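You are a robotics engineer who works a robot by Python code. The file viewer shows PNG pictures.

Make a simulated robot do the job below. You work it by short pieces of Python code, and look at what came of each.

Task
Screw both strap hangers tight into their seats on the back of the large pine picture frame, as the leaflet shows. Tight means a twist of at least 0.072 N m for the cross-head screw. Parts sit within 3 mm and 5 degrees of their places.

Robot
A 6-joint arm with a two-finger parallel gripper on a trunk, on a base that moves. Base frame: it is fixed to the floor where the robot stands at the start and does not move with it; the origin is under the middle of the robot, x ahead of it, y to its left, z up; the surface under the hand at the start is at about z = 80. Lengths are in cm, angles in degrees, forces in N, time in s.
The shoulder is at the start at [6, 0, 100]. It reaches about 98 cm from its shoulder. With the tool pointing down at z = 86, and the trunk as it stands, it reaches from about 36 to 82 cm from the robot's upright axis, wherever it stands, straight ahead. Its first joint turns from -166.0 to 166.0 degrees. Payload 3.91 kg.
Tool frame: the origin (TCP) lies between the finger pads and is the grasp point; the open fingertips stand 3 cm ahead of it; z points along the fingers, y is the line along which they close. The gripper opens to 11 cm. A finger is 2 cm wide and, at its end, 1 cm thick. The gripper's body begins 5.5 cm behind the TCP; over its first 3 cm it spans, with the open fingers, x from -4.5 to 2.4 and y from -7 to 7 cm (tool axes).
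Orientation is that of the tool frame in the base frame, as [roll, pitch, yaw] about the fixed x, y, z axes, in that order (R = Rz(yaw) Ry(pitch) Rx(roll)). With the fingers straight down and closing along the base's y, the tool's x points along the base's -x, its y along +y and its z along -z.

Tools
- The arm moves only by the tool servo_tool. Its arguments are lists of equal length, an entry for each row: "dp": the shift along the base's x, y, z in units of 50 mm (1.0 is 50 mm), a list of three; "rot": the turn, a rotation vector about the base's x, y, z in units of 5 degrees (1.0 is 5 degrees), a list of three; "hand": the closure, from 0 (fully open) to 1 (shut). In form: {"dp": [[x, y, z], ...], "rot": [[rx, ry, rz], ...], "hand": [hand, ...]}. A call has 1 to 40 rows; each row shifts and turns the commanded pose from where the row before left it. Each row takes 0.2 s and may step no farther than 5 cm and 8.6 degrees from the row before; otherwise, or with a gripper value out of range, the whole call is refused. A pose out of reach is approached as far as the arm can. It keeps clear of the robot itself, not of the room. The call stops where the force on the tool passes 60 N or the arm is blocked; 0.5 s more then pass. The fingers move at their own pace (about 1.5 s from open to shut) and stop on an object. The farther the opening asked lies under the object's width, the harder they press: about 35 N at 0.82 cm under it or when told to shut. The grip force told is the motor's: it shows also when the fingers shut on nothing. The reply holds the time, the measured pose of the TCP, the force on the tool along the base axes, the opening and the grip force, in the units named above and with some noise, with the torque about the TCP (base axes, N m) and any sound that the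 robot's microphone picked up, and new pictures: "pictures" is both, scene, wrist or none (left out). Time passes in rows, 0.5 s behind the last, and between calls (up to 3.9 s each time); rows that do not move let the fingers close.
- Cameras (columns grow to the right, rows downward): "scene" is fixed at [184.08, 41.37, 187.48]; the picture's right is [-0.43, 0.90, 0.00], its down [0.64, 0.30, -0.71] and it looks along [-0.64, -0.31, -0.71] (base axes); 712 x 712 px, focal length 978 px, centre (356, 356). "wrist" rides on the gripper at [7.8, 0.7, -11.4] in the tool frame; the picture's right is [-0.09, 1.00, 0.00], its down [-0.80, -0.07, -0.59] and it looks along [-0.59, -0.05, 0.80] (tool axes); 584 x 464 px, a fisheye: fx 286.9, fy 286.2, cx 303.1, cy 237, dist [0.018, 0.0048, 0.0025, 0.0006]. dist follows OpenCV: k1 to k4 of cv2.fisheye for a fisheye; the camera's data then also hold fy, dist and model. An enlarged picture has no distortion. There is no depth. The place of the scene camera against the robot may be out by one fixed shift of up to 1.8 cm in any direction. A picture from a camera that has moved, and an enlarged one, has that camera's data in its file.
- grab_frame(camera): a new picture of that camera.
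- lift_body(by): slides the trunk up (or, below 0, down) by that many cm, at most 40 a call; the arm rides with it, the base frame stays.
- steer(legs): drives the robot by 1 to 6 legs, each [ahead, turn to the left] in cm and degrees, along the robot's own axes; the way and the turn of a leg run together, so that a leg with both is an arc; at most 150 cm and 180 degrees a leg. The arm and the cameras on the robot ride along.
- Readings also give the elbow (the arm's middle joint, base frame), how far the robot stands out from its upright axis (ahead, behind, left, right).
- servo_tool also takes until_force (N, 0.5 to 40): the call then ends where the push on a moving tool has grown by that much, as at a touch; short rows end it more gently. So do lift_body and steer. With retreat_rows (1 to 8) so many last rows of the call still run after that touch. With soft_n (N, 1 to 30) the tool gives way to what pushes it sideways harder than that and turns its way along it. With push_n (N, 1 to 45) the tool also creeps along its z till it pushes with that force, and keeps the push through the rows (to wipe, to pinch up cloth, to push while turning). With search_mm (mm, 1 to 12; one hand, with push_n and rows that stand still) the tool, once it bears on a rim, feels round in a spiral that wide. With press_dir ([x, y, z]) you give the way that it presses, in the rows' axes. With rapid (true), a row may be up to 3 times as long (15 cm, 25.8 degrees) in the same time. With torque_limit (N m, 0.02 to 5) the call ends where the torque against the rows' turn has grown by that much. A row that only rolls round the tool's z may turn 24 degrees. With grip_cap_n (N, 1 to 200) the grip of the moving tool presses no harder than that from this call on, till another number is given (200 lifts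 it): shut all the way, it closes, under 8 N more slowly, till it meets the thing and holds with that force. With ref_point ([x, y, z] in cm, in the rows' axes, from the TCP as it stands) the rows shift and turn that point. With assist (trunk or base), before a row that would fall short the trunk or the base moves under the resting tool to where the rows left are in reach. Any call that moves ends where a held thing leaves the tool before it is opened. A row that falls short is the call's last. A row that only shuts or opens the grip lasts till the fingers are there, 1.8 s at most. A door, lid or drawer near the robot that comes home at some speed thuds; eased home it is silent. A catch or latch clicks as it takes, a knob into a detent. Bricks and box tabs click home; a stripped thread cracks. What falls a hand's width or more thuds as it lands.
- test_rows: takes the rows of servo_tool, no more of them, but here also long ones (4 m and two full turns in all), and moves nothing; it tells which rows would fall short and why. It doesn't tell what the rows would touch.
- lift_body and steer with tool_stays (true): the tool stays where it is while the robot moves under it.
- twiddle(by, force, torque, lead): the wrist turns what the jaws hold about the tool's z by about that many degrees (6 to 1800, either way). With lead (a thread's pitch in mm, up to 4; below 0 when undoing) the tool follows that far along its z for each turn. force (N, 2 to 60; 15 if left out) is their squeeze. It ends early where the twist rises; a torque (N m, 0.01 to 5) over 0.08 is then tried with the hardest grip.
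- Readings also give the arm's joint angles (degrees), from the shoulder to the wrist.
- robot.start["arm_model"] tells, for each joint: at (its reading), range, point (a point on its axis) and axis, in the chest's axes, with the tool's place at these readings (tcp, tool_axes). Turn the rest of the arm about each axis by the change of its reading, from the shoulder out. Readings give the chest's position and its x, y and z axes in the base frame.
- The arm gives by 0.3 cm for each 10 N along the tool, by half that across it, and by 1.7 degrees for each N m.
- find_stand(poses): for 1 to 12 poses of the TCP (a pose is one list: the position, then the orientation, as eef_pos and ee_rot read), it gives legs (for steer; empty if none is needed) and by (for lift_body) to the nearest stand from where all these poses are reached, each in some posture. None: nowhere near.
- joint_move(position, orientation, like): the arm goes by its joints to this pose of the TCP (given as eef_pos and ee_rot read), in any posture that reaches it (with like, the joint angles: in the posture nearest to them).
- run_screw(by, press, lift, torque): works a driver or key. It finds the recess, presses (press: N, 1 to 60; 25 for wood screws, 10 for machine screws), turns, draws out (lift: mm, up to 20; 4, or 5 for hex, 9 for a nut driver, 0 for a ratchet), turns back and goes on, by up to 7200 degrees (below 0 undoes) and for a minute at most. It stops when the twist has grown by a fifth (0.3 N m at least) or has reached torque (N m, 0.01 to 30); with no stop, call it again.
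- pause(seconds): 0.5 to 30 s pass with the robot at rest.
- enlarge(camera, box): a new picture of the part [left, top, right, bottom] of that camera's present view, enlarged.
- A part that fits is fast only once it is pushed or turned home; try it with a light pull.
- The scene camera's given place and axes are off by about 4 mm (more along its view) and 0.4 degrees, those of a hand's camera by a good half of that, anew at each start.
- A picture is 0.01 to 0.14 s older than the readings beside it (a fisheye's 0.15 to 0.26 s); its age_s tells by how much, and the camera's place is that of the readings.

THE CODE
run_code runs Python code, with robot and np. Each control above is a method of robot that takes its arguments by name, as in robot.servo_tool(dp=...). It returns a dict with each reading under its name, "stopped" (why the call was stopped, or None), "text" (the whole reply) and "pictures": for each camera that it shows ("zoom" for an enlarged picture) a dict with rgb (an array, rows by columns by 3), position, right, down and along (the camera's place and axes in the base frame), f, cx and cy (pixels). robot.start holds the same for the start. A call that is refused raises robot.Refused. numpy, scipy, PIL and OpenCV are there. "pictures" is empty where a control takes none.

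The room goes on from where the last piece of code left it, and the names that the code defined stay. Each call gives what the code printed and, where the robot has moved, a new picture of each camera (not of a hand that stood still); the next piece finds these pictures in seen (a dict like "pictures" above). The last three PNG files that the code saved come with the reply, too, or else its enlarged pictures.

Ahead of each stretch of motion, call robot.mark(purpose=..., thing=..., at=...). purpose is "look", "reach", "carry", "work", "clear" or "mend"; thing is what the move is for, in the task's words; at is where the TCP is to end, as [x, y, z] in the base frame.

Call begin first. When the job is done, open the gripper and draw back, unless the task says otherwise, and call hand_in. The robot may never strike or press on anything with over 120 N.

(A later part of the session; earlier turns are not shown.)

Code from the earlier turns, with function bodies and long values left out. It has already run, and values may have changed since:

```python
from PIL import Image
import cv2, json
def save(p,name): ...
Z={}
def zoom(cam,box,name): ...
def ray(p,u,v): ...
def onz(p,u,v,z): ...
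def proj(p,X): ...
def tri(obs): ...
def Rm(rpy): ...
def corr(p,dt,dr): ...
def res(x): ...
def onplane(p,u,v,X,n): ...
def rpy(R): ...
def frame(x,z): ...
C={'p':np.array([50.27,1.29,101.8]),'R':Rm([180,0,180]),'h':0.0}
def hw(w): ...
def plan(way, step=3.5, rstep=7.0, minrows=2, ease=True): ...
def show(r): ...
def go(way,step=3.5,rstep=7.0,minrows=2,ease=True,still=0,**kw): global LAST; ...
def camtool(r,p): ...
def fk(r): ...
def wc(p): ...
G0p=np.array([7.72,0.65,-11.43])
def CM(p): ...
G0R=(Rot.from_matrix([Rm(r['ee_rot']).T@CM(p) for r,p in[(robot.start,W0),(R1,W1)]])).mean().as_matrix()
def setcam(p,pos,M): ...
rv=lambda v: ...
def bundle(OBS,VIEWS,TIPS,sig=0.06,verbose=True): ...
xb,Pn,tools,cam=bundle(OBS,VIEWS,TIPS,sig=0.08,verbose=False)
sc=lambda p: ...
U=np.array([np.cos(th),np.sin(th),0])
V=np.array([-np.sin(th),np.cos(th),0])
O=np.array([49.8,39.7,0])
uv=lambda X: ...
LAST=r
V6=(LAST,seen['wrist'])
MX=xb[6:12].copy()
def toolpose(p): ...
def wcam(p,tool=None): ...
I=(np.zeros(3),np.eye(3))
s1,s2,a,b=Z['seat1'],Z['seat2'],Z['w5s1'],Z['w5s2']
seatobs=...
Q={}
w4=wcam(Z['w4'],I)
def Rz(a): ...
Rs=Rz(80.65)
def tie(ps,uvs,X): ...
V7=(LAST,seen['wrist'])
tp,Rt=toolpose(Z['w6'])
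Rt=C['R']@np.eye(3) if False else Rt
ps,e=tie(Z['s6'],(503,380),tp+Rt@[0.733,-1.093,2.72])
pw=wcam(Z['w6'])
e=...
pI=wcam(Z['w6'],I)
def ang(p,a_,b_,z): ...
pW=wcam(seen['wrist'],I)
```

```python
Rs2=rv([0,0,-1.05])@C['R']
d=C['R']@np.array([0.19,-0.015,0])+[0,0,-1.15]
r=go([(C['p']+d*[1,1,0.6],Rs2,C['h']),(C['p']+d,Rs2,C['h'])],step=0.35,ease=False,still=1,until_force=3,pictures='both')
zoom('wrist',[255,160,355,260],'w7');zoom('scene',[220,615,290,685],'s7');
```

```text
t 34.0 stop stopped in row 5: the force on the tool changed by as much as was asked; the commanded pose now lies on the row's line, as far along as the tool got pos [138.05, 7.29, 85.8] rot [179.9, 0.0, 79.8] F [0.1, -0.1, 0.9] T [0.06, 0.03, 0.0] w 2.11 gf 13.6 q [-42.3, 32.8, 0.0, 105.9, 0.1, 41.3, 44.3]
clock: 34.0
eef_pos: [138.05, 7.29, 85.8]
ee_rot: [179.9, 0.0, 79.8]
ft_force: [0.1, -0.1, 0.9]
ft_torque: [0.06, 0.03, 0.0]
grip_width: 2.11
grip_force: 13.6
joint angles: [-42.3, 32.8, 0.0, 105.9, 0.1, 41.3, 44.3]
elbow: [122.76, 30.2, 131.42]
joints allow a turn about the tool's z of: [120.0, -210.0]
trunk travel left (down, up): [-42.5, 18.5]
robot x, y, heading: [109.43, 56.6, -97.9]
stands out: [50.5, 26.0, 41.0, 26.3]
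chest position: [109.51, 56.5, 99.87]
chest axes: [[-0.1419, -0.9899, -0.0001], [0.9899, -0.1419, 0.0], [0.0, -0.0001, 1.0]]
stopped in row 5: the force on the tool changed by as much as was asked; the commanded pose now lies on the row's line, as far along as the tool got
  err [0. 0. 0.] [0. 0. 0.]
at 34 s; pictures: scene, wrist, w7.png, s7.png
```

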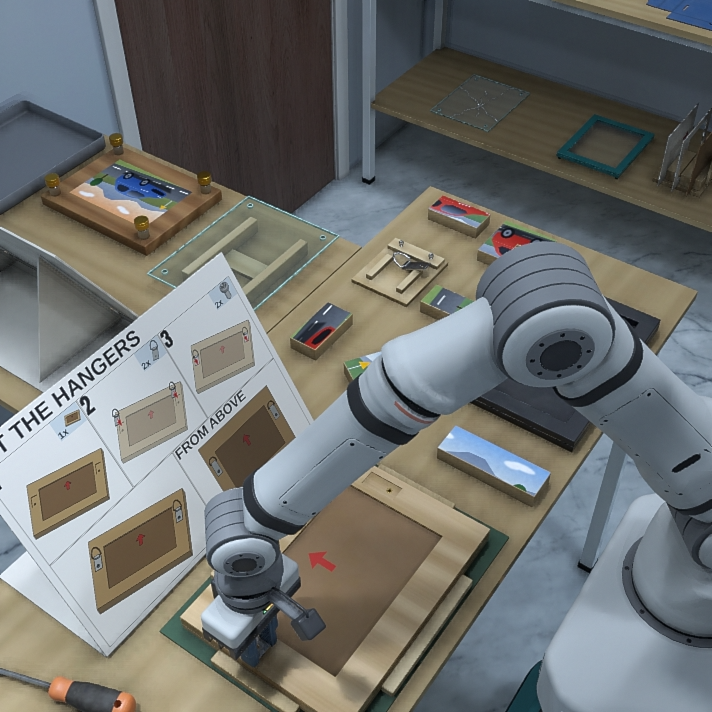

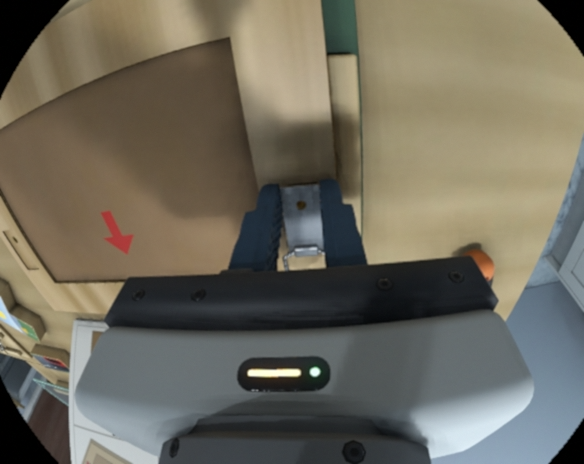

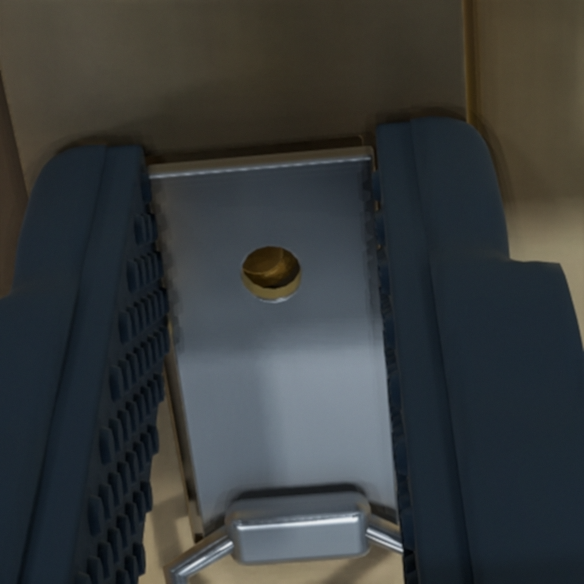

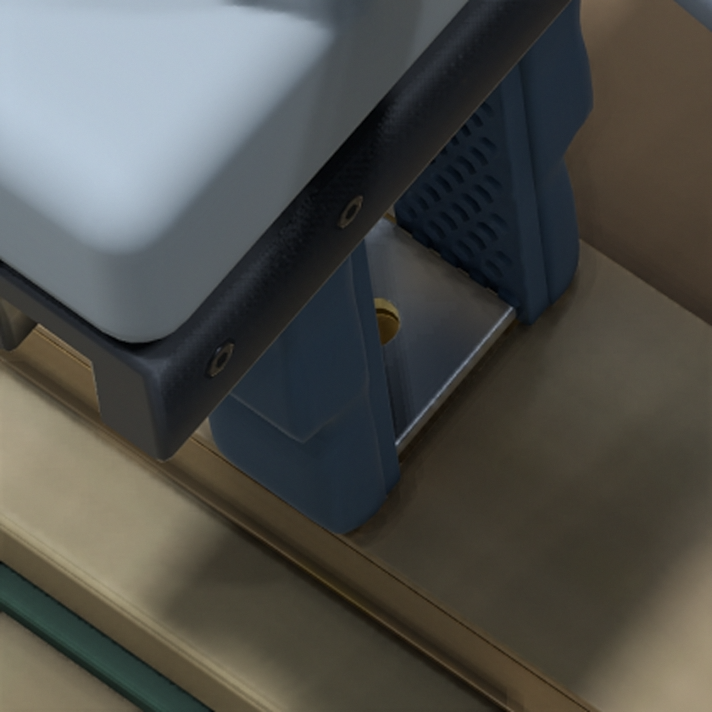

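```python
def crop(p,box,name,s=3,gam=0.6):
    im=p['rgb'][box[1]:box[3],box[0]:box[2]].astype(float)/255
    im=(np.clip(im/np.percentile(im,99.5),0,1)**gam*255).astype(np.uint8)
    Image.fromarray(cv2.resize(im,None,fx=s,fy=s,interpolation=cv2.INTER_CUBIC)).save(name+'.png')
crop(Z['w7'],(120,100,420,320),'c1');crop(Z['w7'],(130,340,430,584),'c2')
print(toolpose(Z['w7'])[0])
```

```text
[138.083   7.548  85.761]
at 34 s; pictures: c1.png, c2.png
```

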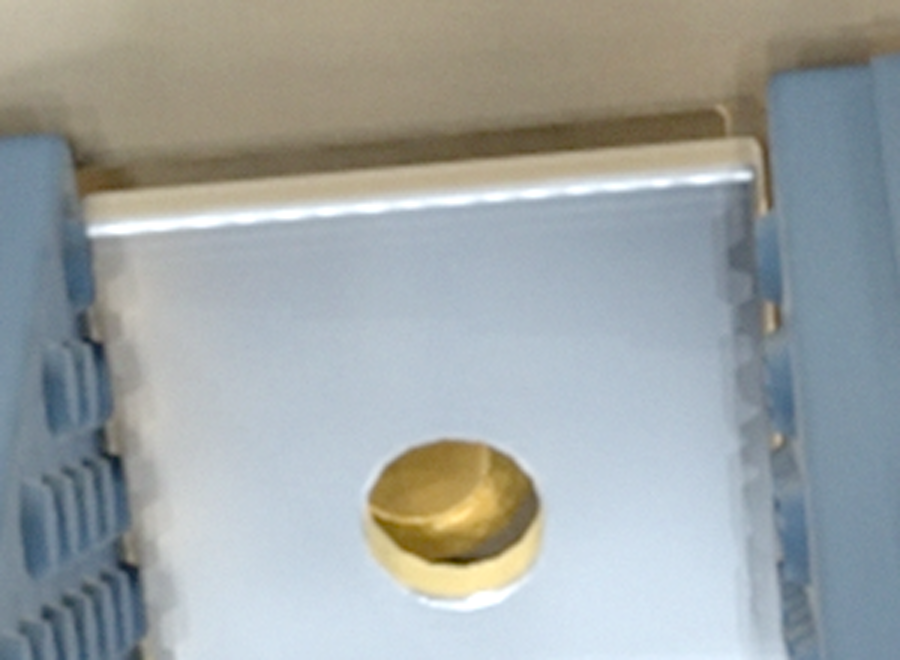

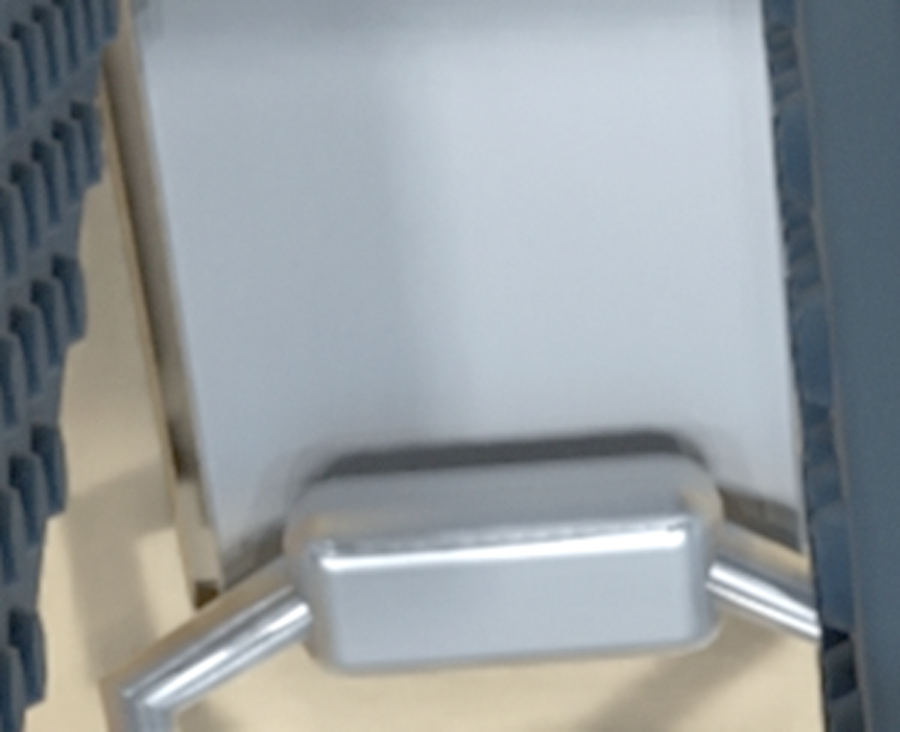

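```python
pI=wcam(Z['w7'],I)
f1=lambda u,v:(120+u/3,100+v/3);f2=lambda u,v:(130+u/3,340+v/3)
print('seat near right',onz(pI,*f1(725,106),2.98))
print('seat far left',onz(pI,*f2(197,606),2.98),'left edge',onz(pI,*f2(107,90),2.98))
print('plate near right top',onz(pI,*f1(756,176),2.72),'bottom',onz(pI,*f1(757,140),2.92))
print('plate near left top',onz(pI,*f1(86,234),2.72))
print('plate far left top',onz(pI,*f2(222,590),2.72),onz(pI,*f2(150,90),2.72))
pW=wcam(seen['wrist'],I);print(ang(pI,(24,189),(0,88),2.98),ang(pI,(468,115),(464,0),2.98))
```

```text
seat near right [0.857 0.979 2.98 ]
seat far left [-4.04  -1.246  2.98 ] left edge [-1.658 -1.271  2.98 ]
plate near right top [0.729 1.06  2.72 ] bottom [0.757 1.074 2.92 ]
plate near left top [ 0.724 -1.098  2.72 ]
plate far left top [-3.76  -1.105  2.72 ] [-1.503 -1.083  2.72 ]
(np.float64(-1.5561947260892857), array([ 0.591, -2.376,  2.98 ]), array([ 1.66 , -2.405,  2.98 ])) (np.float64(-0.4338878972508294), array([0.974, 2.007, 2.98 ]), array([2.114, 1.998, 2.98 ]))
at 34 s; pictures: none, as the robot has not moved
```

```python
r=go([(C['p']+C['R']@np.array([0,-0.148,-0.02]),rv([0,0,1.0])@C['R'],C['h'])],minrows=2,still=1,pictures='both')
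zoom('wrist',[255,160,355,260],'w8');crop(Z['w8'],(120,100,420,320),'c1');crop(Z['w8'],(130,340,430,584),'c2')
```

```text
t 34.8 stop None pos [137.8, 7.4, 85.78] rot [179.9, 0.0, 80.8] F [0.8, 0.3, 2.1] T [-0.01, 0.0, -0.01] w 2.11 gf 12.6 q [-42.2, 32.7, 0.0, 106.1, 0.2, 41.2, 43.1]
  err [-0.104  0.084 -0.04 ] [-0. -0.  0.]
at 35 s; pictures: scene, wrist, w8.png, c1.png, c2.png
```

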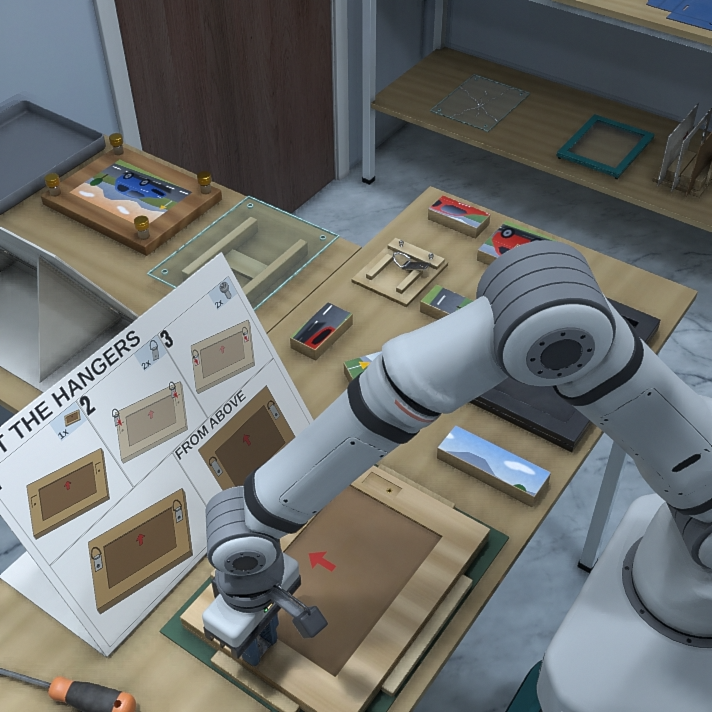

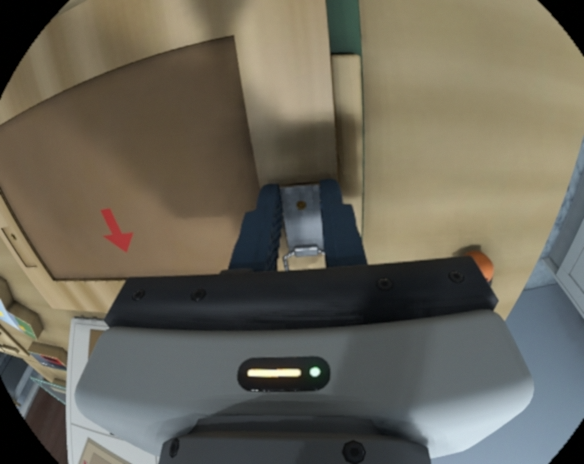

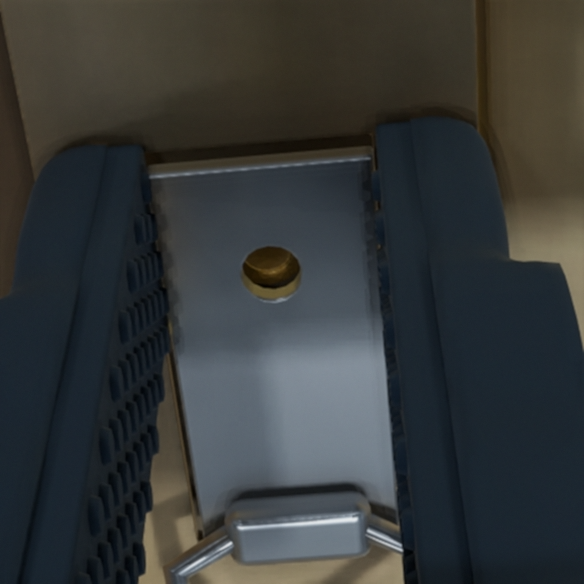

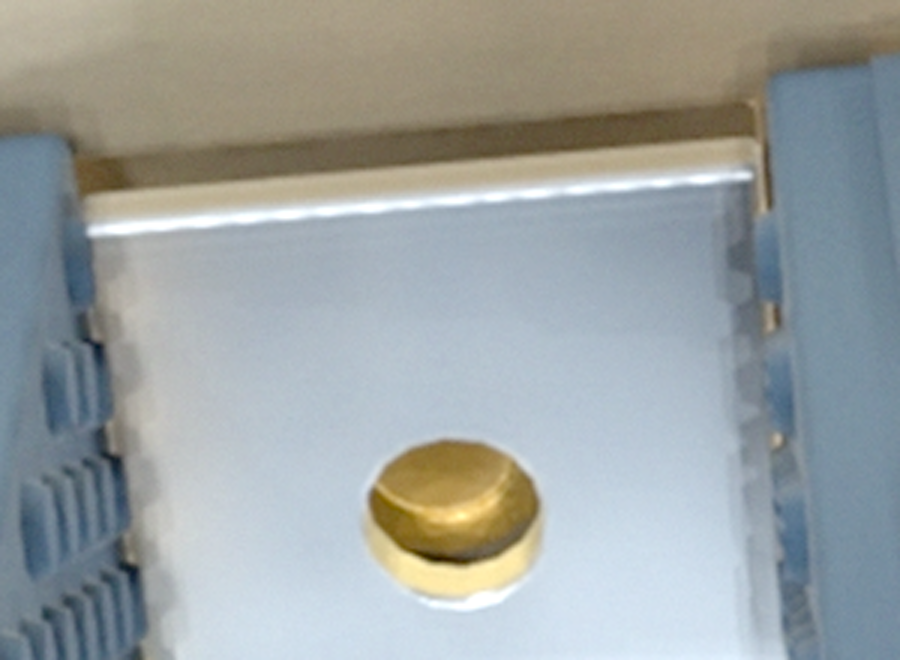

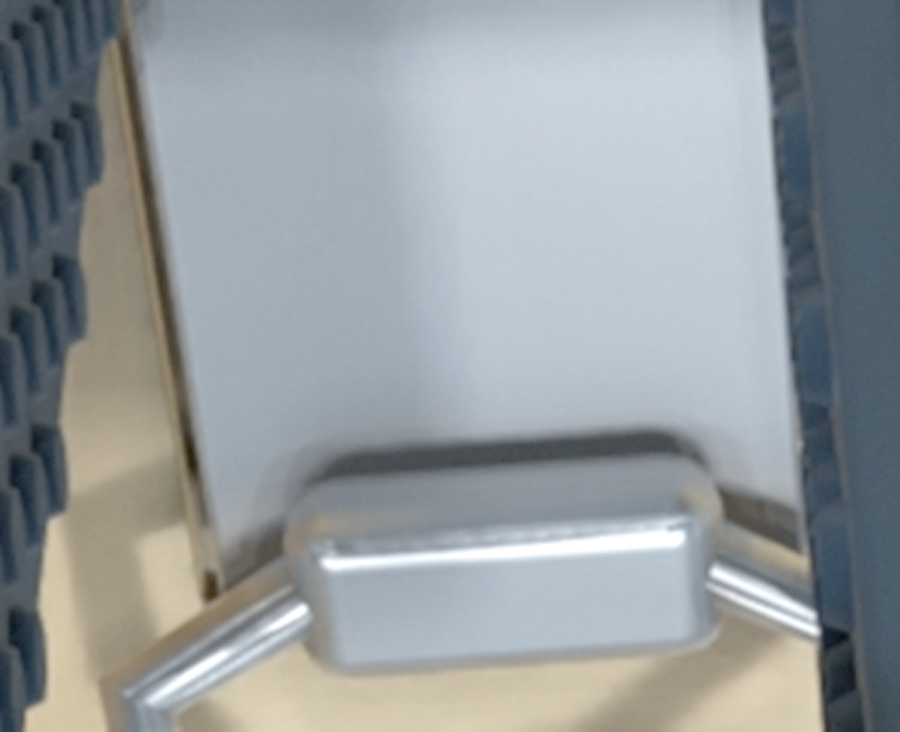

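```python
r=go([(C['p']+C['R']@np.array([0,-0.05,-0.03]),C['R'],C['h'])],minrows=1,still=1)
robot.mark(purpose='clear',thing='first strap hanger',at=(C['p']+[0,0,3]).tolist())
r=go([(C['p'],C['R'],hw(3.0))],minrows=2,still=2)
r=go([(C['p']+[0,0,3],C['R'],hw(3.6))],step=1.5,pictures='both')
zoom('wrist',[255,135,355,235],'w9');zoom('scene',[215,605,285,675],'s9');
```

```text
t 35.3 stop None pos [137.79, 7.4, 85.78] rot [180.0, 0.0, 80.8] F [-0.8, -0.1, 0.8] T [0.0, 0.01, -0.03] w 2.11 gf 12.6 q [-42.2, 32.7, 0.0, 106.1, 0.2, 41.2, 43.1]
  err [-0.065  0.076 -0.07 ] [0.016 0.099 0.   ]
t 36.3 stop None pos [137.79, 7.39, 85.78] rot [180.0, 0.0, 80.8] F [-0.7, -0.6, 0.5] T [0.02, 0.0, 0.03] w 2.99 gf 0.0 q [-42.2, 32.7, 0.0, 106.0, 0.1, 41.2, 43.2]
  err [-0.065  0.066 -0.07 ] [0.016 0.099 0.   ]
t 37.5 stop None pos [137.88, 7.4, 88.88] rot [180.0, 0.0, 80.8] F [-0.2, -0.1, 0.8] T [-0.01, -0.02, 0.0] w 3.57 gf 0.0 q [-42.2, 29.7, 0.0, 105.1, 0.1, 45.1, 43.2]
  err [0.025 0.076 0.03 ] [0.016 0.099 0.   ]
at 38 s; pictures: scene, wrist, w9.png, s9.png
```

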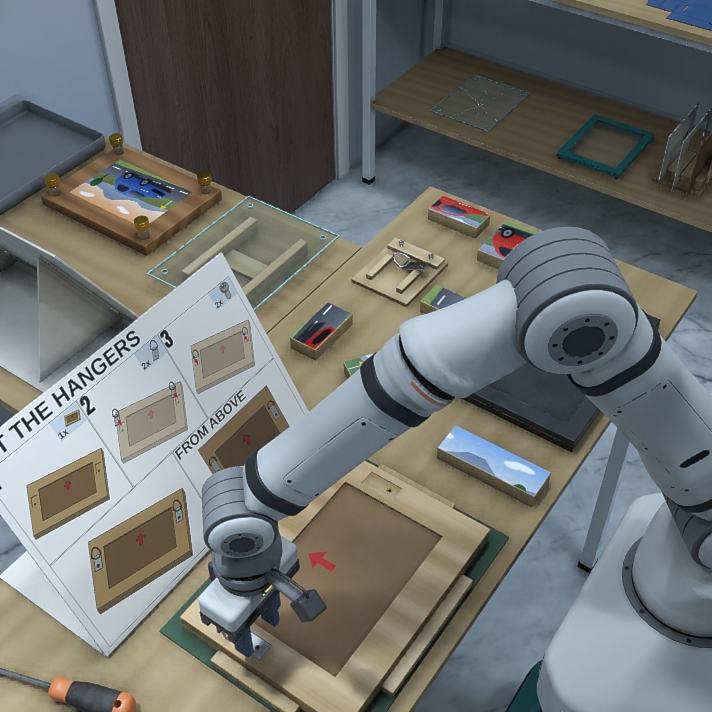

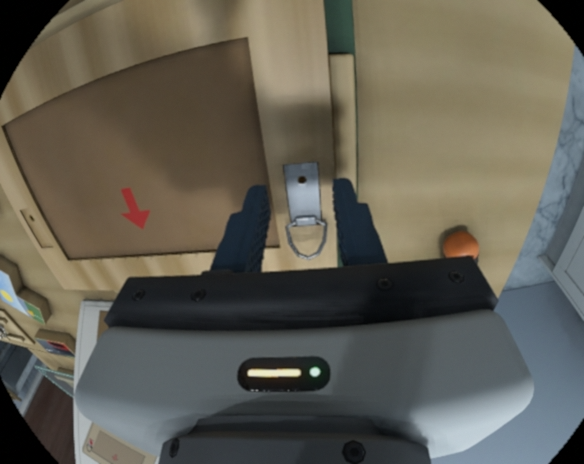

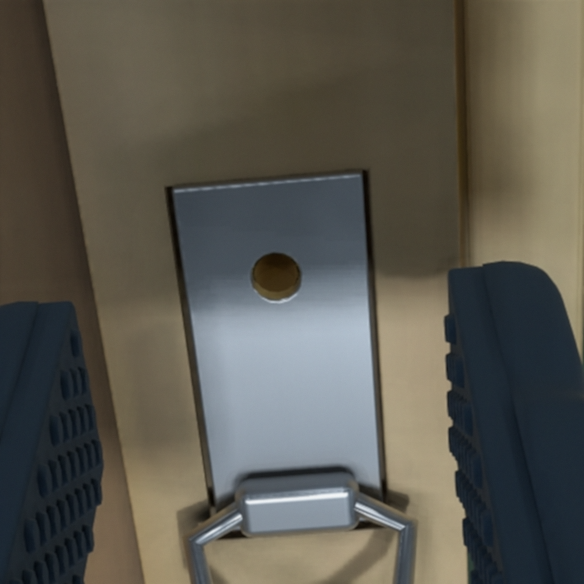

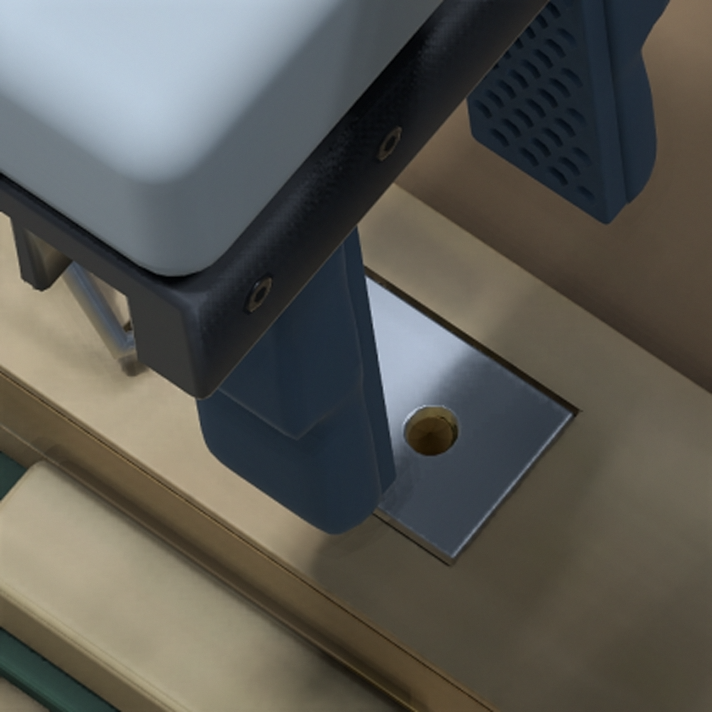

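```python
W9=(LAST,seen['wrist'])
def W_(u,v,z): return O+u*U+v*V+[0,0,z]
robot.mark(purpose='reach',thing='second strap hanger',at=[66,-4,85])
r=go([(C['p']+[-2,0.5,5],C['R'],C['h']),(W_(52,-21,97),Rz(80.7+8),hw(4.0))],step=4.5)
r=robot.steer(legs=[[-20,0],[0,-46],[24.5,30]]);LAST=r;print(r['text'])
x,y,hd=r['robot x, y, heading'];print(uv([x,y,0]),uv(r['eef_pos']))
C.update(p=np.array(LAST['eef_pos']),R=Rm(LAST['ee_rot']))
```

```text
t 40.5 stop None pos [97.72, 10.74, 97.01] rot [179.9, 0.3, 88.6] F [0.4, 0.0, 0.1] T [0.03, 0.01, 0.0] w 3.96 gf 0.1 q [7.5, 10.2, 0.0, 120.5, 0.2, 49.1, -14.3]
  err [-0.003  0.167  0.01 ] [-0.302 -0.093 -0.1  ]
clock: 46.5
eef_pos: [72.22, 16.57, 96.78]
ee_rot: [179.9, 0.0, 73.8]
ft_force: [-0.7, 0.3, 0.0]
ft_torque: [-0.02, 0.01, 0.03]
grip_width: 3.96
grip_force: 0.0
joint angles: [7.5, 10.4, 0.0, 120.1, 0.2, 49.7, -14.8]
elbow: [87.79, 43.01, 138.8]
trunk travel left (down, up): [-42.5, 18.5]
robot x, y, heading: [95.77, 57.88, -113.5]
stands out: [52.2, 26.0, 26.3, 26.3]
chest position: [95.78, 57.87, 99.99]
chest axes: [[-0.3962, -0.9182, -0.0004], [0.9182, -0.3962, 0.0001], [-0.0002, -0.0003, 1.0]]
[42.428 25.37 ] [ 25.863 -19.203]
at 47 s; pictures: scene, wrist
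```

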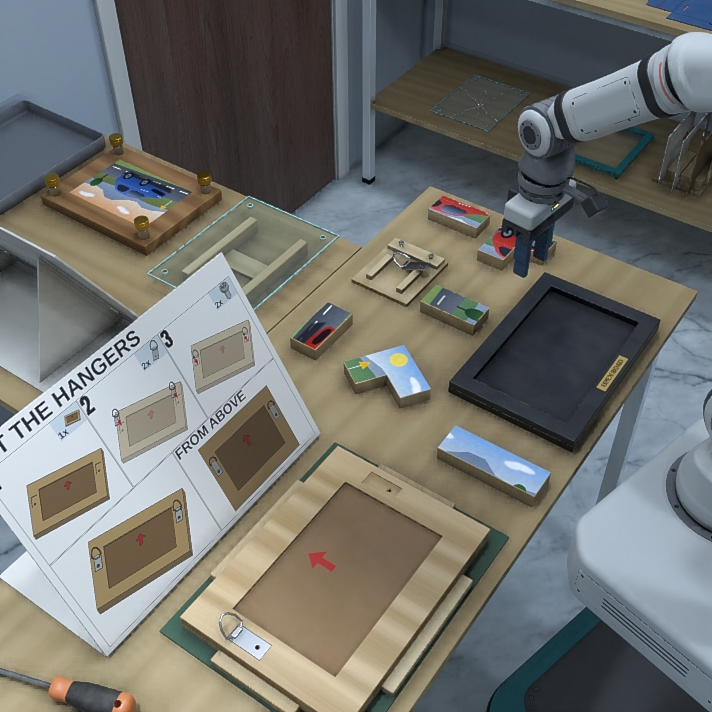

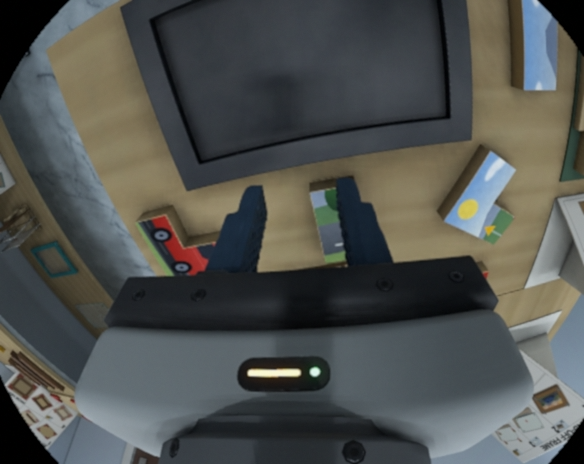

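```python
zoom('scene',[205,595,285,675],'s10')
e1,e2=Pn['B_e1'],Pn['B_e2'];wb=(e2-e1);wb[2]=0;wb/=np.linalg.norm(wb);print(e1,e2,Pn['holeB'],np.degrees(np.arctan2(wb[1],wb[0])))
wb=np.array([np.cos(np.radians(-9.7)),np.sin(np.radians(-9.7)),0])
t=np.radians(23.7);hb=np.array([wb[1],-wb[0],0]);lb=hb*np.cos(t)-[0,0,np.sin(t)];nb=hb*np.sin(t)+[0,0,np.cos(t)]
RB=frame(-lb,-nb);gB=(e1+e2)/2+lb*0.85+nb*2.72
way=[(gB+nb*6+[0.5,2.5,0.5],RB,hw(3.4)),(gB+nb*2.5,RB,hw(3.2))]
print(gB,robot.test_rows(**plan(way+[(gB,RB,hw(3))]))['text'])
robot.mark(purpose='reach',thing='second strap hanger',at=gB.tolist())
r=go(way,step=3,still=1,pictures='both')
zoom('wrist',[220,130,360,270],'w11');zoom('scene',[375,225,445,295],'s11');
```

```text
[65.131 -1.535 82.807] [67.232 -1.902 82.788] [65.991 -2.808 82.332] -9.923160870020824
[65.866 -3.563 84.946] every row is in reach
t 49.1 stop None pos [65.64, -4.58, 87.48] rot [-179.9, -24.0, 80.2] F [0.0, -0.1, 0.2] T [0.01, 0.0, 0.0] w 3.48 gf 0.1 q [0.7, 58.0, 0.0, 56.3, -5.8, 89.1, -13.0]
  err [-0.057 -0.026  0.244] [ 0.311  0.039 -0.06 ]
at 49 s; pictures: scene, wrist, s10.png, w11.png, s11.png
```

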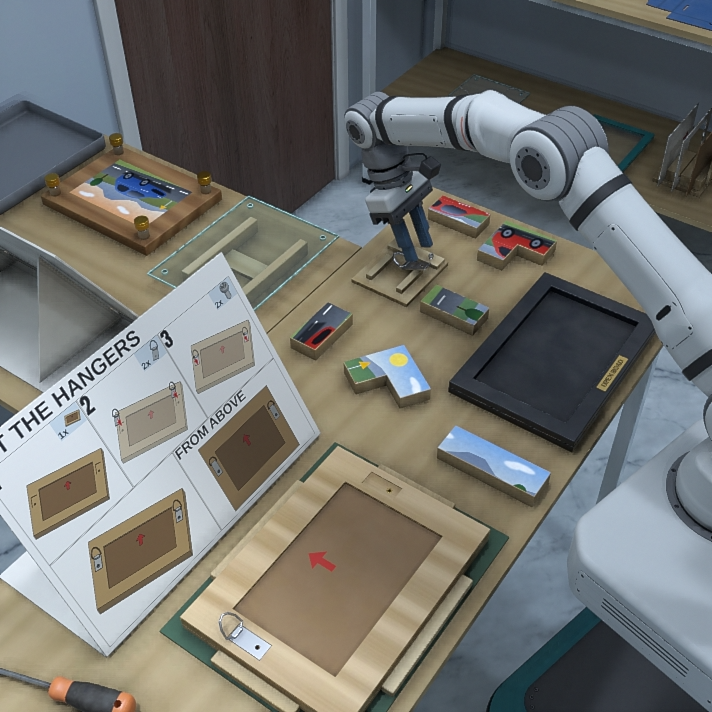

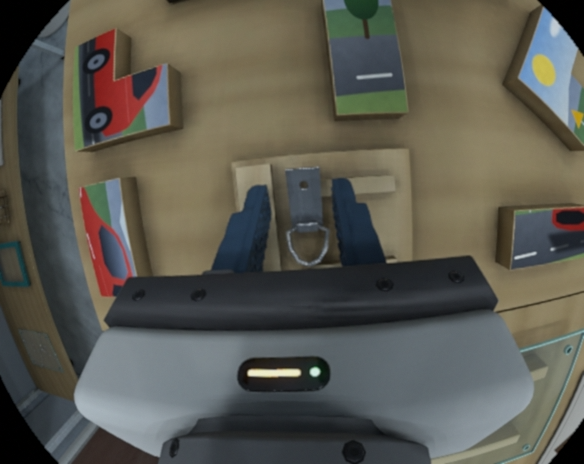

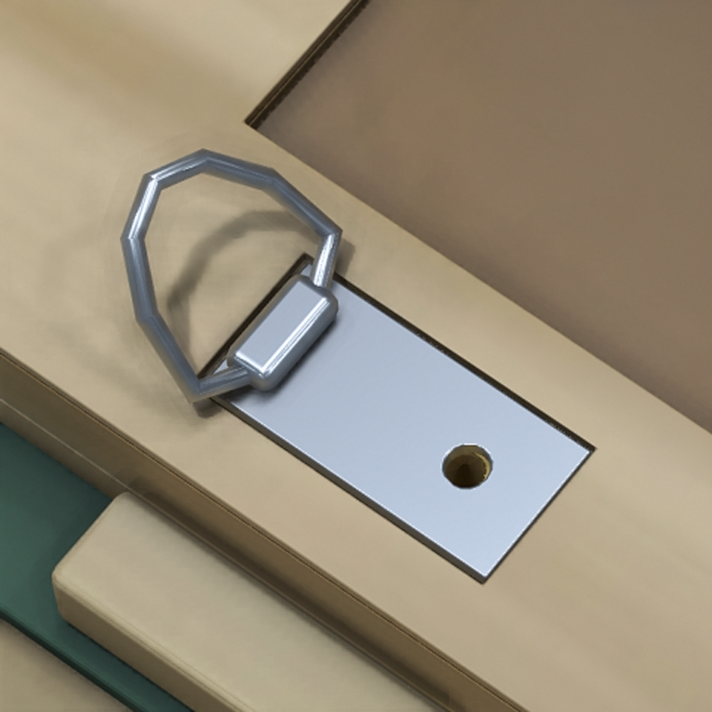

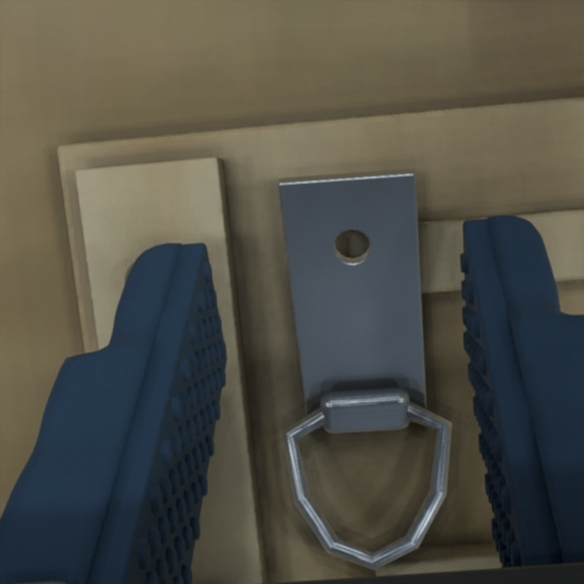

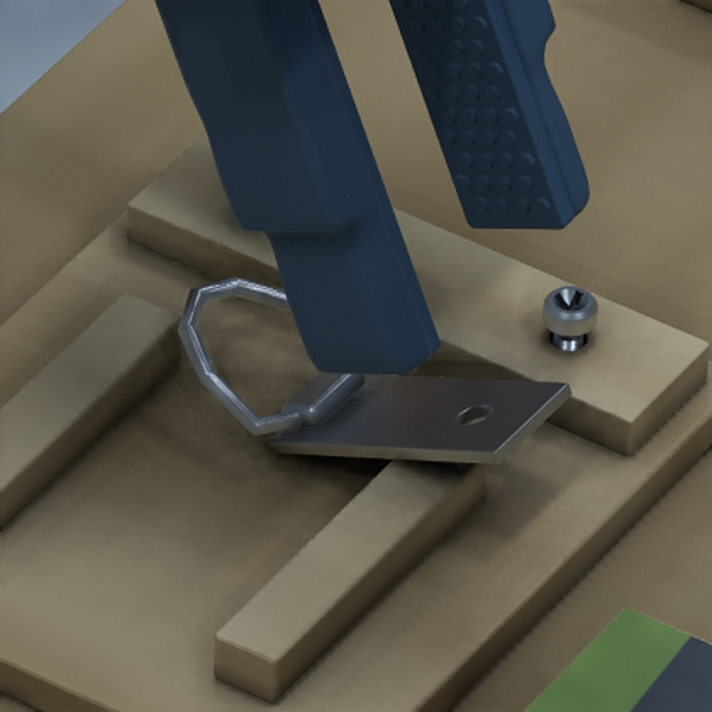

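```python
tp,Rt=toolpose(Z['w11']);pI=wcam(Z['w11'],I);pw=wcam(Z['w11'])
fl,fr=onz(pI,205,243,2.97),onz(pI,464,221,2.97);fl2=onz(pI,226,360,2.97);print(fl,fr,fl2)
for uvs,q in[((562,229),fl),((470,227),fl2)]:
    ps,e=tie(Z['s11'],uvs,tp+Rt@q);print('tie',e)
    for n,a_,b_ in[('e1',(567,383),(279,184)),('e2',(497,453),(414,176)),('hole',(475,414),(352,246)),('blk',(630,423),(218,157))]:
        X,e=tri([(ps,*a_),(pw,*b_)]);print(n,X,Rt.T@(X-tp),e)
print(ang(pI,(305,409),(279,184),5.4),ang(pI,(426,400),(414,176),5.4))
```

```text
[ 0.957 -1.826  2.97 ] [0.954 1.813 2.97 ] [-0.979 -1.835  2.97 ]
tie [-0.121  0.142  0.082]
e1 [65.132 -1.416 82.951] [ 0.761 -0.931  5.337] [0.013, 0.013]
e2 [67.218 -1.805 82.909] [0.714 1.191 5.364] [0.044, 0.044]
hole [65.992 -2.652 82.501] [-0.403  0.125  5.311] [0.012, 0.012]
blk [64.12  -0.655 81.618] [ 0.747 -2.059  6.788] [0.027, 0.027]
tie [-0.105  0.113  0.073]
e1 [65.138 -1.43  82.941] [ 0.745 -0.923  5.341] [0.004, 0.004]
e2 [67.224 -1.82  82.897] [0.697 1.199 5.37 ] [0.028, 0.028]
hole [65.997 -2.667 82.488] [-0.421  0.132  5.317] [0.004, 0.004]
blk [64.126 -0.67  81.61 ] [ 0.731 -2.05   6.79 ] [0.01, 0.01]
(np.float64(1.164427762383281), array([-3.607, -1.019,  5.4  ]), array([ 0.724, -0.931,  5.4  ])) (np.float64(0.426617543674041), array([-3.614,  1.182,  5.4  ]), array([0.659, 1.214, 5.4  ]))
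at 49 s; pictures: none, as the robot has not moved
```

```python
RB2=C['R']@rv([0,0,0.7])
r=go([(C['p']+C['R']@np.array([-0.07,0.13,2.6]),RB2,hw(2.9))],step=1.0,still=1,until_force=4,pictures='both')
zoom('wrist',[255,160,355,260],'w12');zoom('scene',[375,225,445,295],'s12');
```

```text
t 50.8 stop None pos [65.83, -3.44, 85.04] rot [-179.9, -24.1, 79.6] F [0.1, -0.8, 0.2] T [-0.01, 0.02, 0.0] w 2.93 gf 0.1 q [0.9, 58.0, 0.0, 60.3, -5.8, 85.2, -12.3]
  err [-0.16   0.169  0.213] [ 0.361 -0.259 -0.02 ]
at 51 s; pictures: scene, wrist, w12.png, s12.png
```

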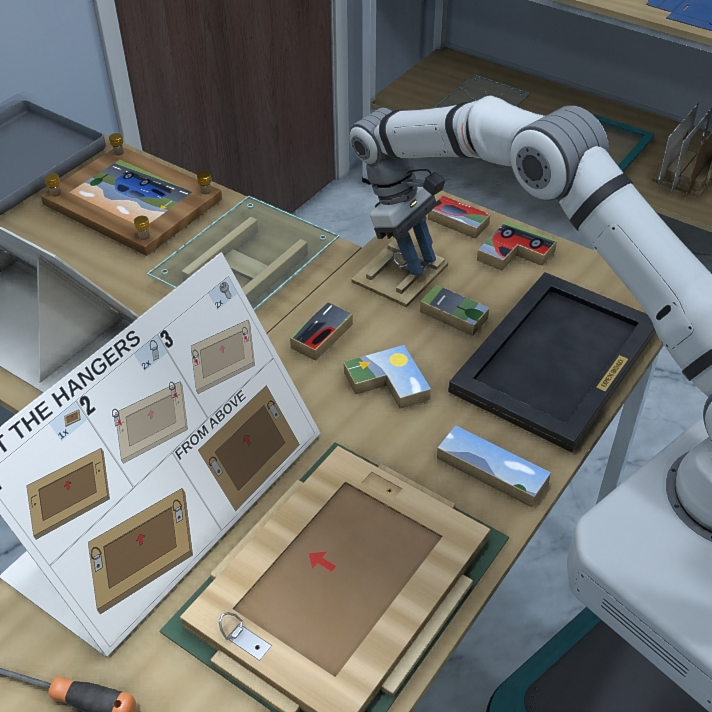

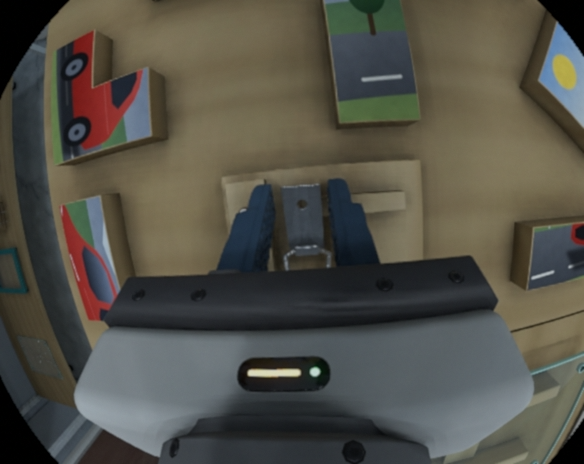

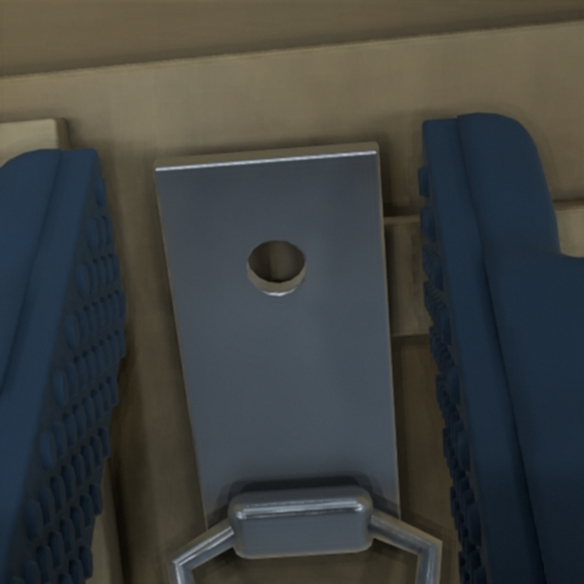

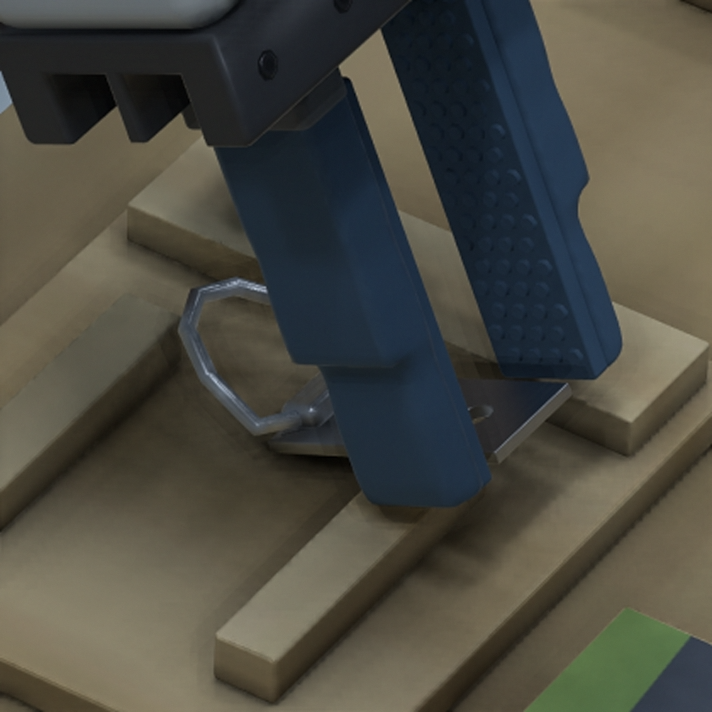

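```python
tp,Rt=toolpose(Z['w12']);pI=wcam(Z['w12'],I);pw=wcam(Z['w12'])
fl=onz(pI,96,149,2.97);print(fl,onz(pI,423,121,2.97))
ps,e=tie(Z['s12'],(595,379),tp+Rt@fl);E=[]
for n,a_,b_ in[('e1',(567,383),(155,170)),('e2',(497,453),(376,153))]:
    X,e=tri([(ps,*a_),(pw,*b_)]);E.append(Rt.T@(X-tp));print(n,X,E[-1],e)
m=np.mean(E,0);print(m)
if abs(m[2]-2.72)<0.15:
    d=np.array([0,m[1]+0.01,np.clip(m[2]-2.72,-0.05,0.15)])
    r=go([(C['p']+C['R']@d,C['R'],hw(2.5)),(C['p']+C['R']@d,C['R'],hw(1.3))],minrows=3,still=4,grip_cap_n=15,pictures='both')
    zoom('wrist',[255,160,355,260],'w13');zoom('scene',[375,225,445,295],'s13');
```

```text
[ 0.956 -1.597  2.97 ] [0.956 1.575 2.97 ]
e1 [65.113 -1.514 83.054] [ 0.831 -1.035  2.709] [0.024, 0.024]
e2 [67.196 -1.89  83.017] [0.817 1.081 2.738] [0.042, 0.042]
[0.824 0.023 2.723]
t 52.6 stop None pos [65.9, -3.49, 85.02] rot [-179.6, -23.8, 79.4] F [0.5, 0.7, 0.8] T [0.0, -0.01, -0.01] w 2.1 gf 12.9 q [0.8, 57.7, 0.0, 60.9, -5.9, 84.6, -12.0]
  err [-0.123  0.123  0.196] [ 0.116  0.065 -0.098]
at 53 s; pictures: scene, wrist, w13.png, s13.png
```

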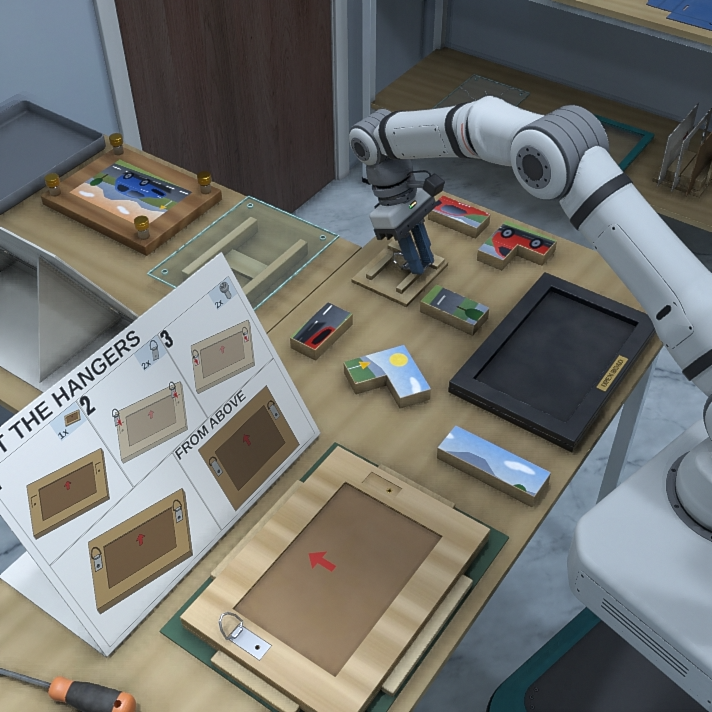

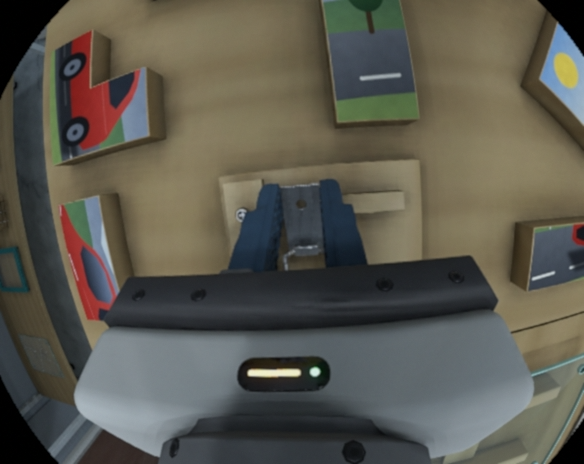

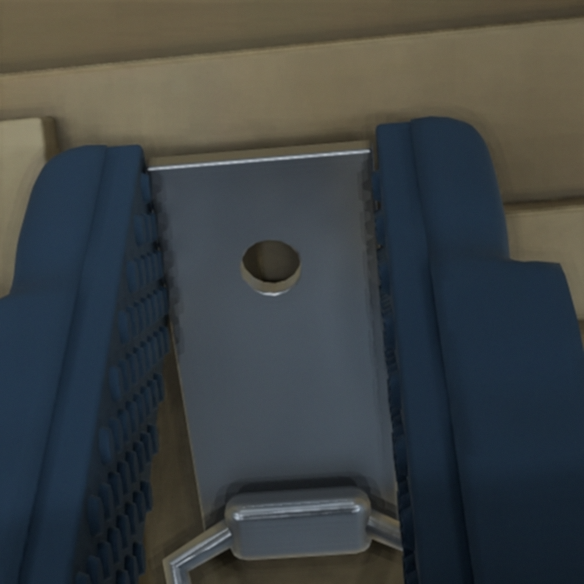

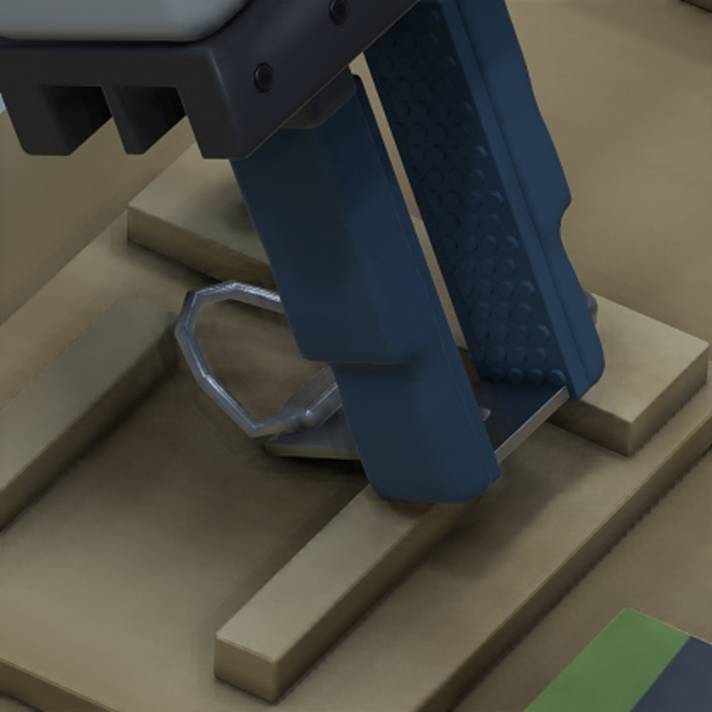

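```python
TIE=np.array([-0.11,0.11,0.05])
sct=lambda p:corr(sc(p),TIE,np.zeros(3))
Q1=np.array([onz(sct(Z['seat1']),*q,82.8) for q in[(236,192),(511,343),(424,448),(148,294)]]);print(Q1)
Q2=np.array([onz(sct(Z['seat2']),*q,82.8) for q in[(261,208),(552,404),(441,541),(146,341)]]);print(Q2)
Vs=np.array([np.cos(np.radians(80.65)),np.sin(np.radians(80.65)),0])
t1=Q1.mean(0)+Vs*1.53+[0,0,2.97];print(t1)
robot.mark(purpose='carry',thing='second strap hanger',at=t1.tolist())
h=C['h'];R0_=C['R']
way=[(C['p']+[0,-0.3,2.2],R0_,h),(C['p']+[3,1.5,6],R0_,h),(t1+[-6,-0.5,6],Rs,h),(t1+[-0.7,0,3],Rs,h),(t1+[0,0,0.9],Rs,h)]
print(robot.test_rows(**plan(way))['text'])
r=go(way,step=3.5,still=1,pictures='both')
zoom('wrist',[255,150,355,250],'w14');zoom('scene',[350,445,420,515],'s14');
```

```text
[[108.957   8.126  82.8  ]
 [109.768  12.998  82.8  ]
 [112.078  12.617  82.8  ]
 [111.267   7.754  82.8  ]]
[[136.161   3.621  82.8  ]
 [136.979   8.468  82.8  ]
 [139.274   8.116  82.8  ]
 [138.48    3.246  82.8  ]]
[110.766  11.883  85.77 ]
every row is in reach
t 56.6 stop None pos [110.69, 11.93, 87.08] rot [179.8, -0.1, 80.7] F [-1.0, 0.3, -0.3] T [0.03, 0.0, 0.0] w 2.1 gf 12.9 q [-46.5, 23.1, 0.0, 121.1, 0.4, 35.8, 32.1]
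  err [-0.076  0.047  0.41 ] [ 0.066 -0.214  0.05 ]
at 57 s; pictures: scene, wrist, w14.png, s14.png
```

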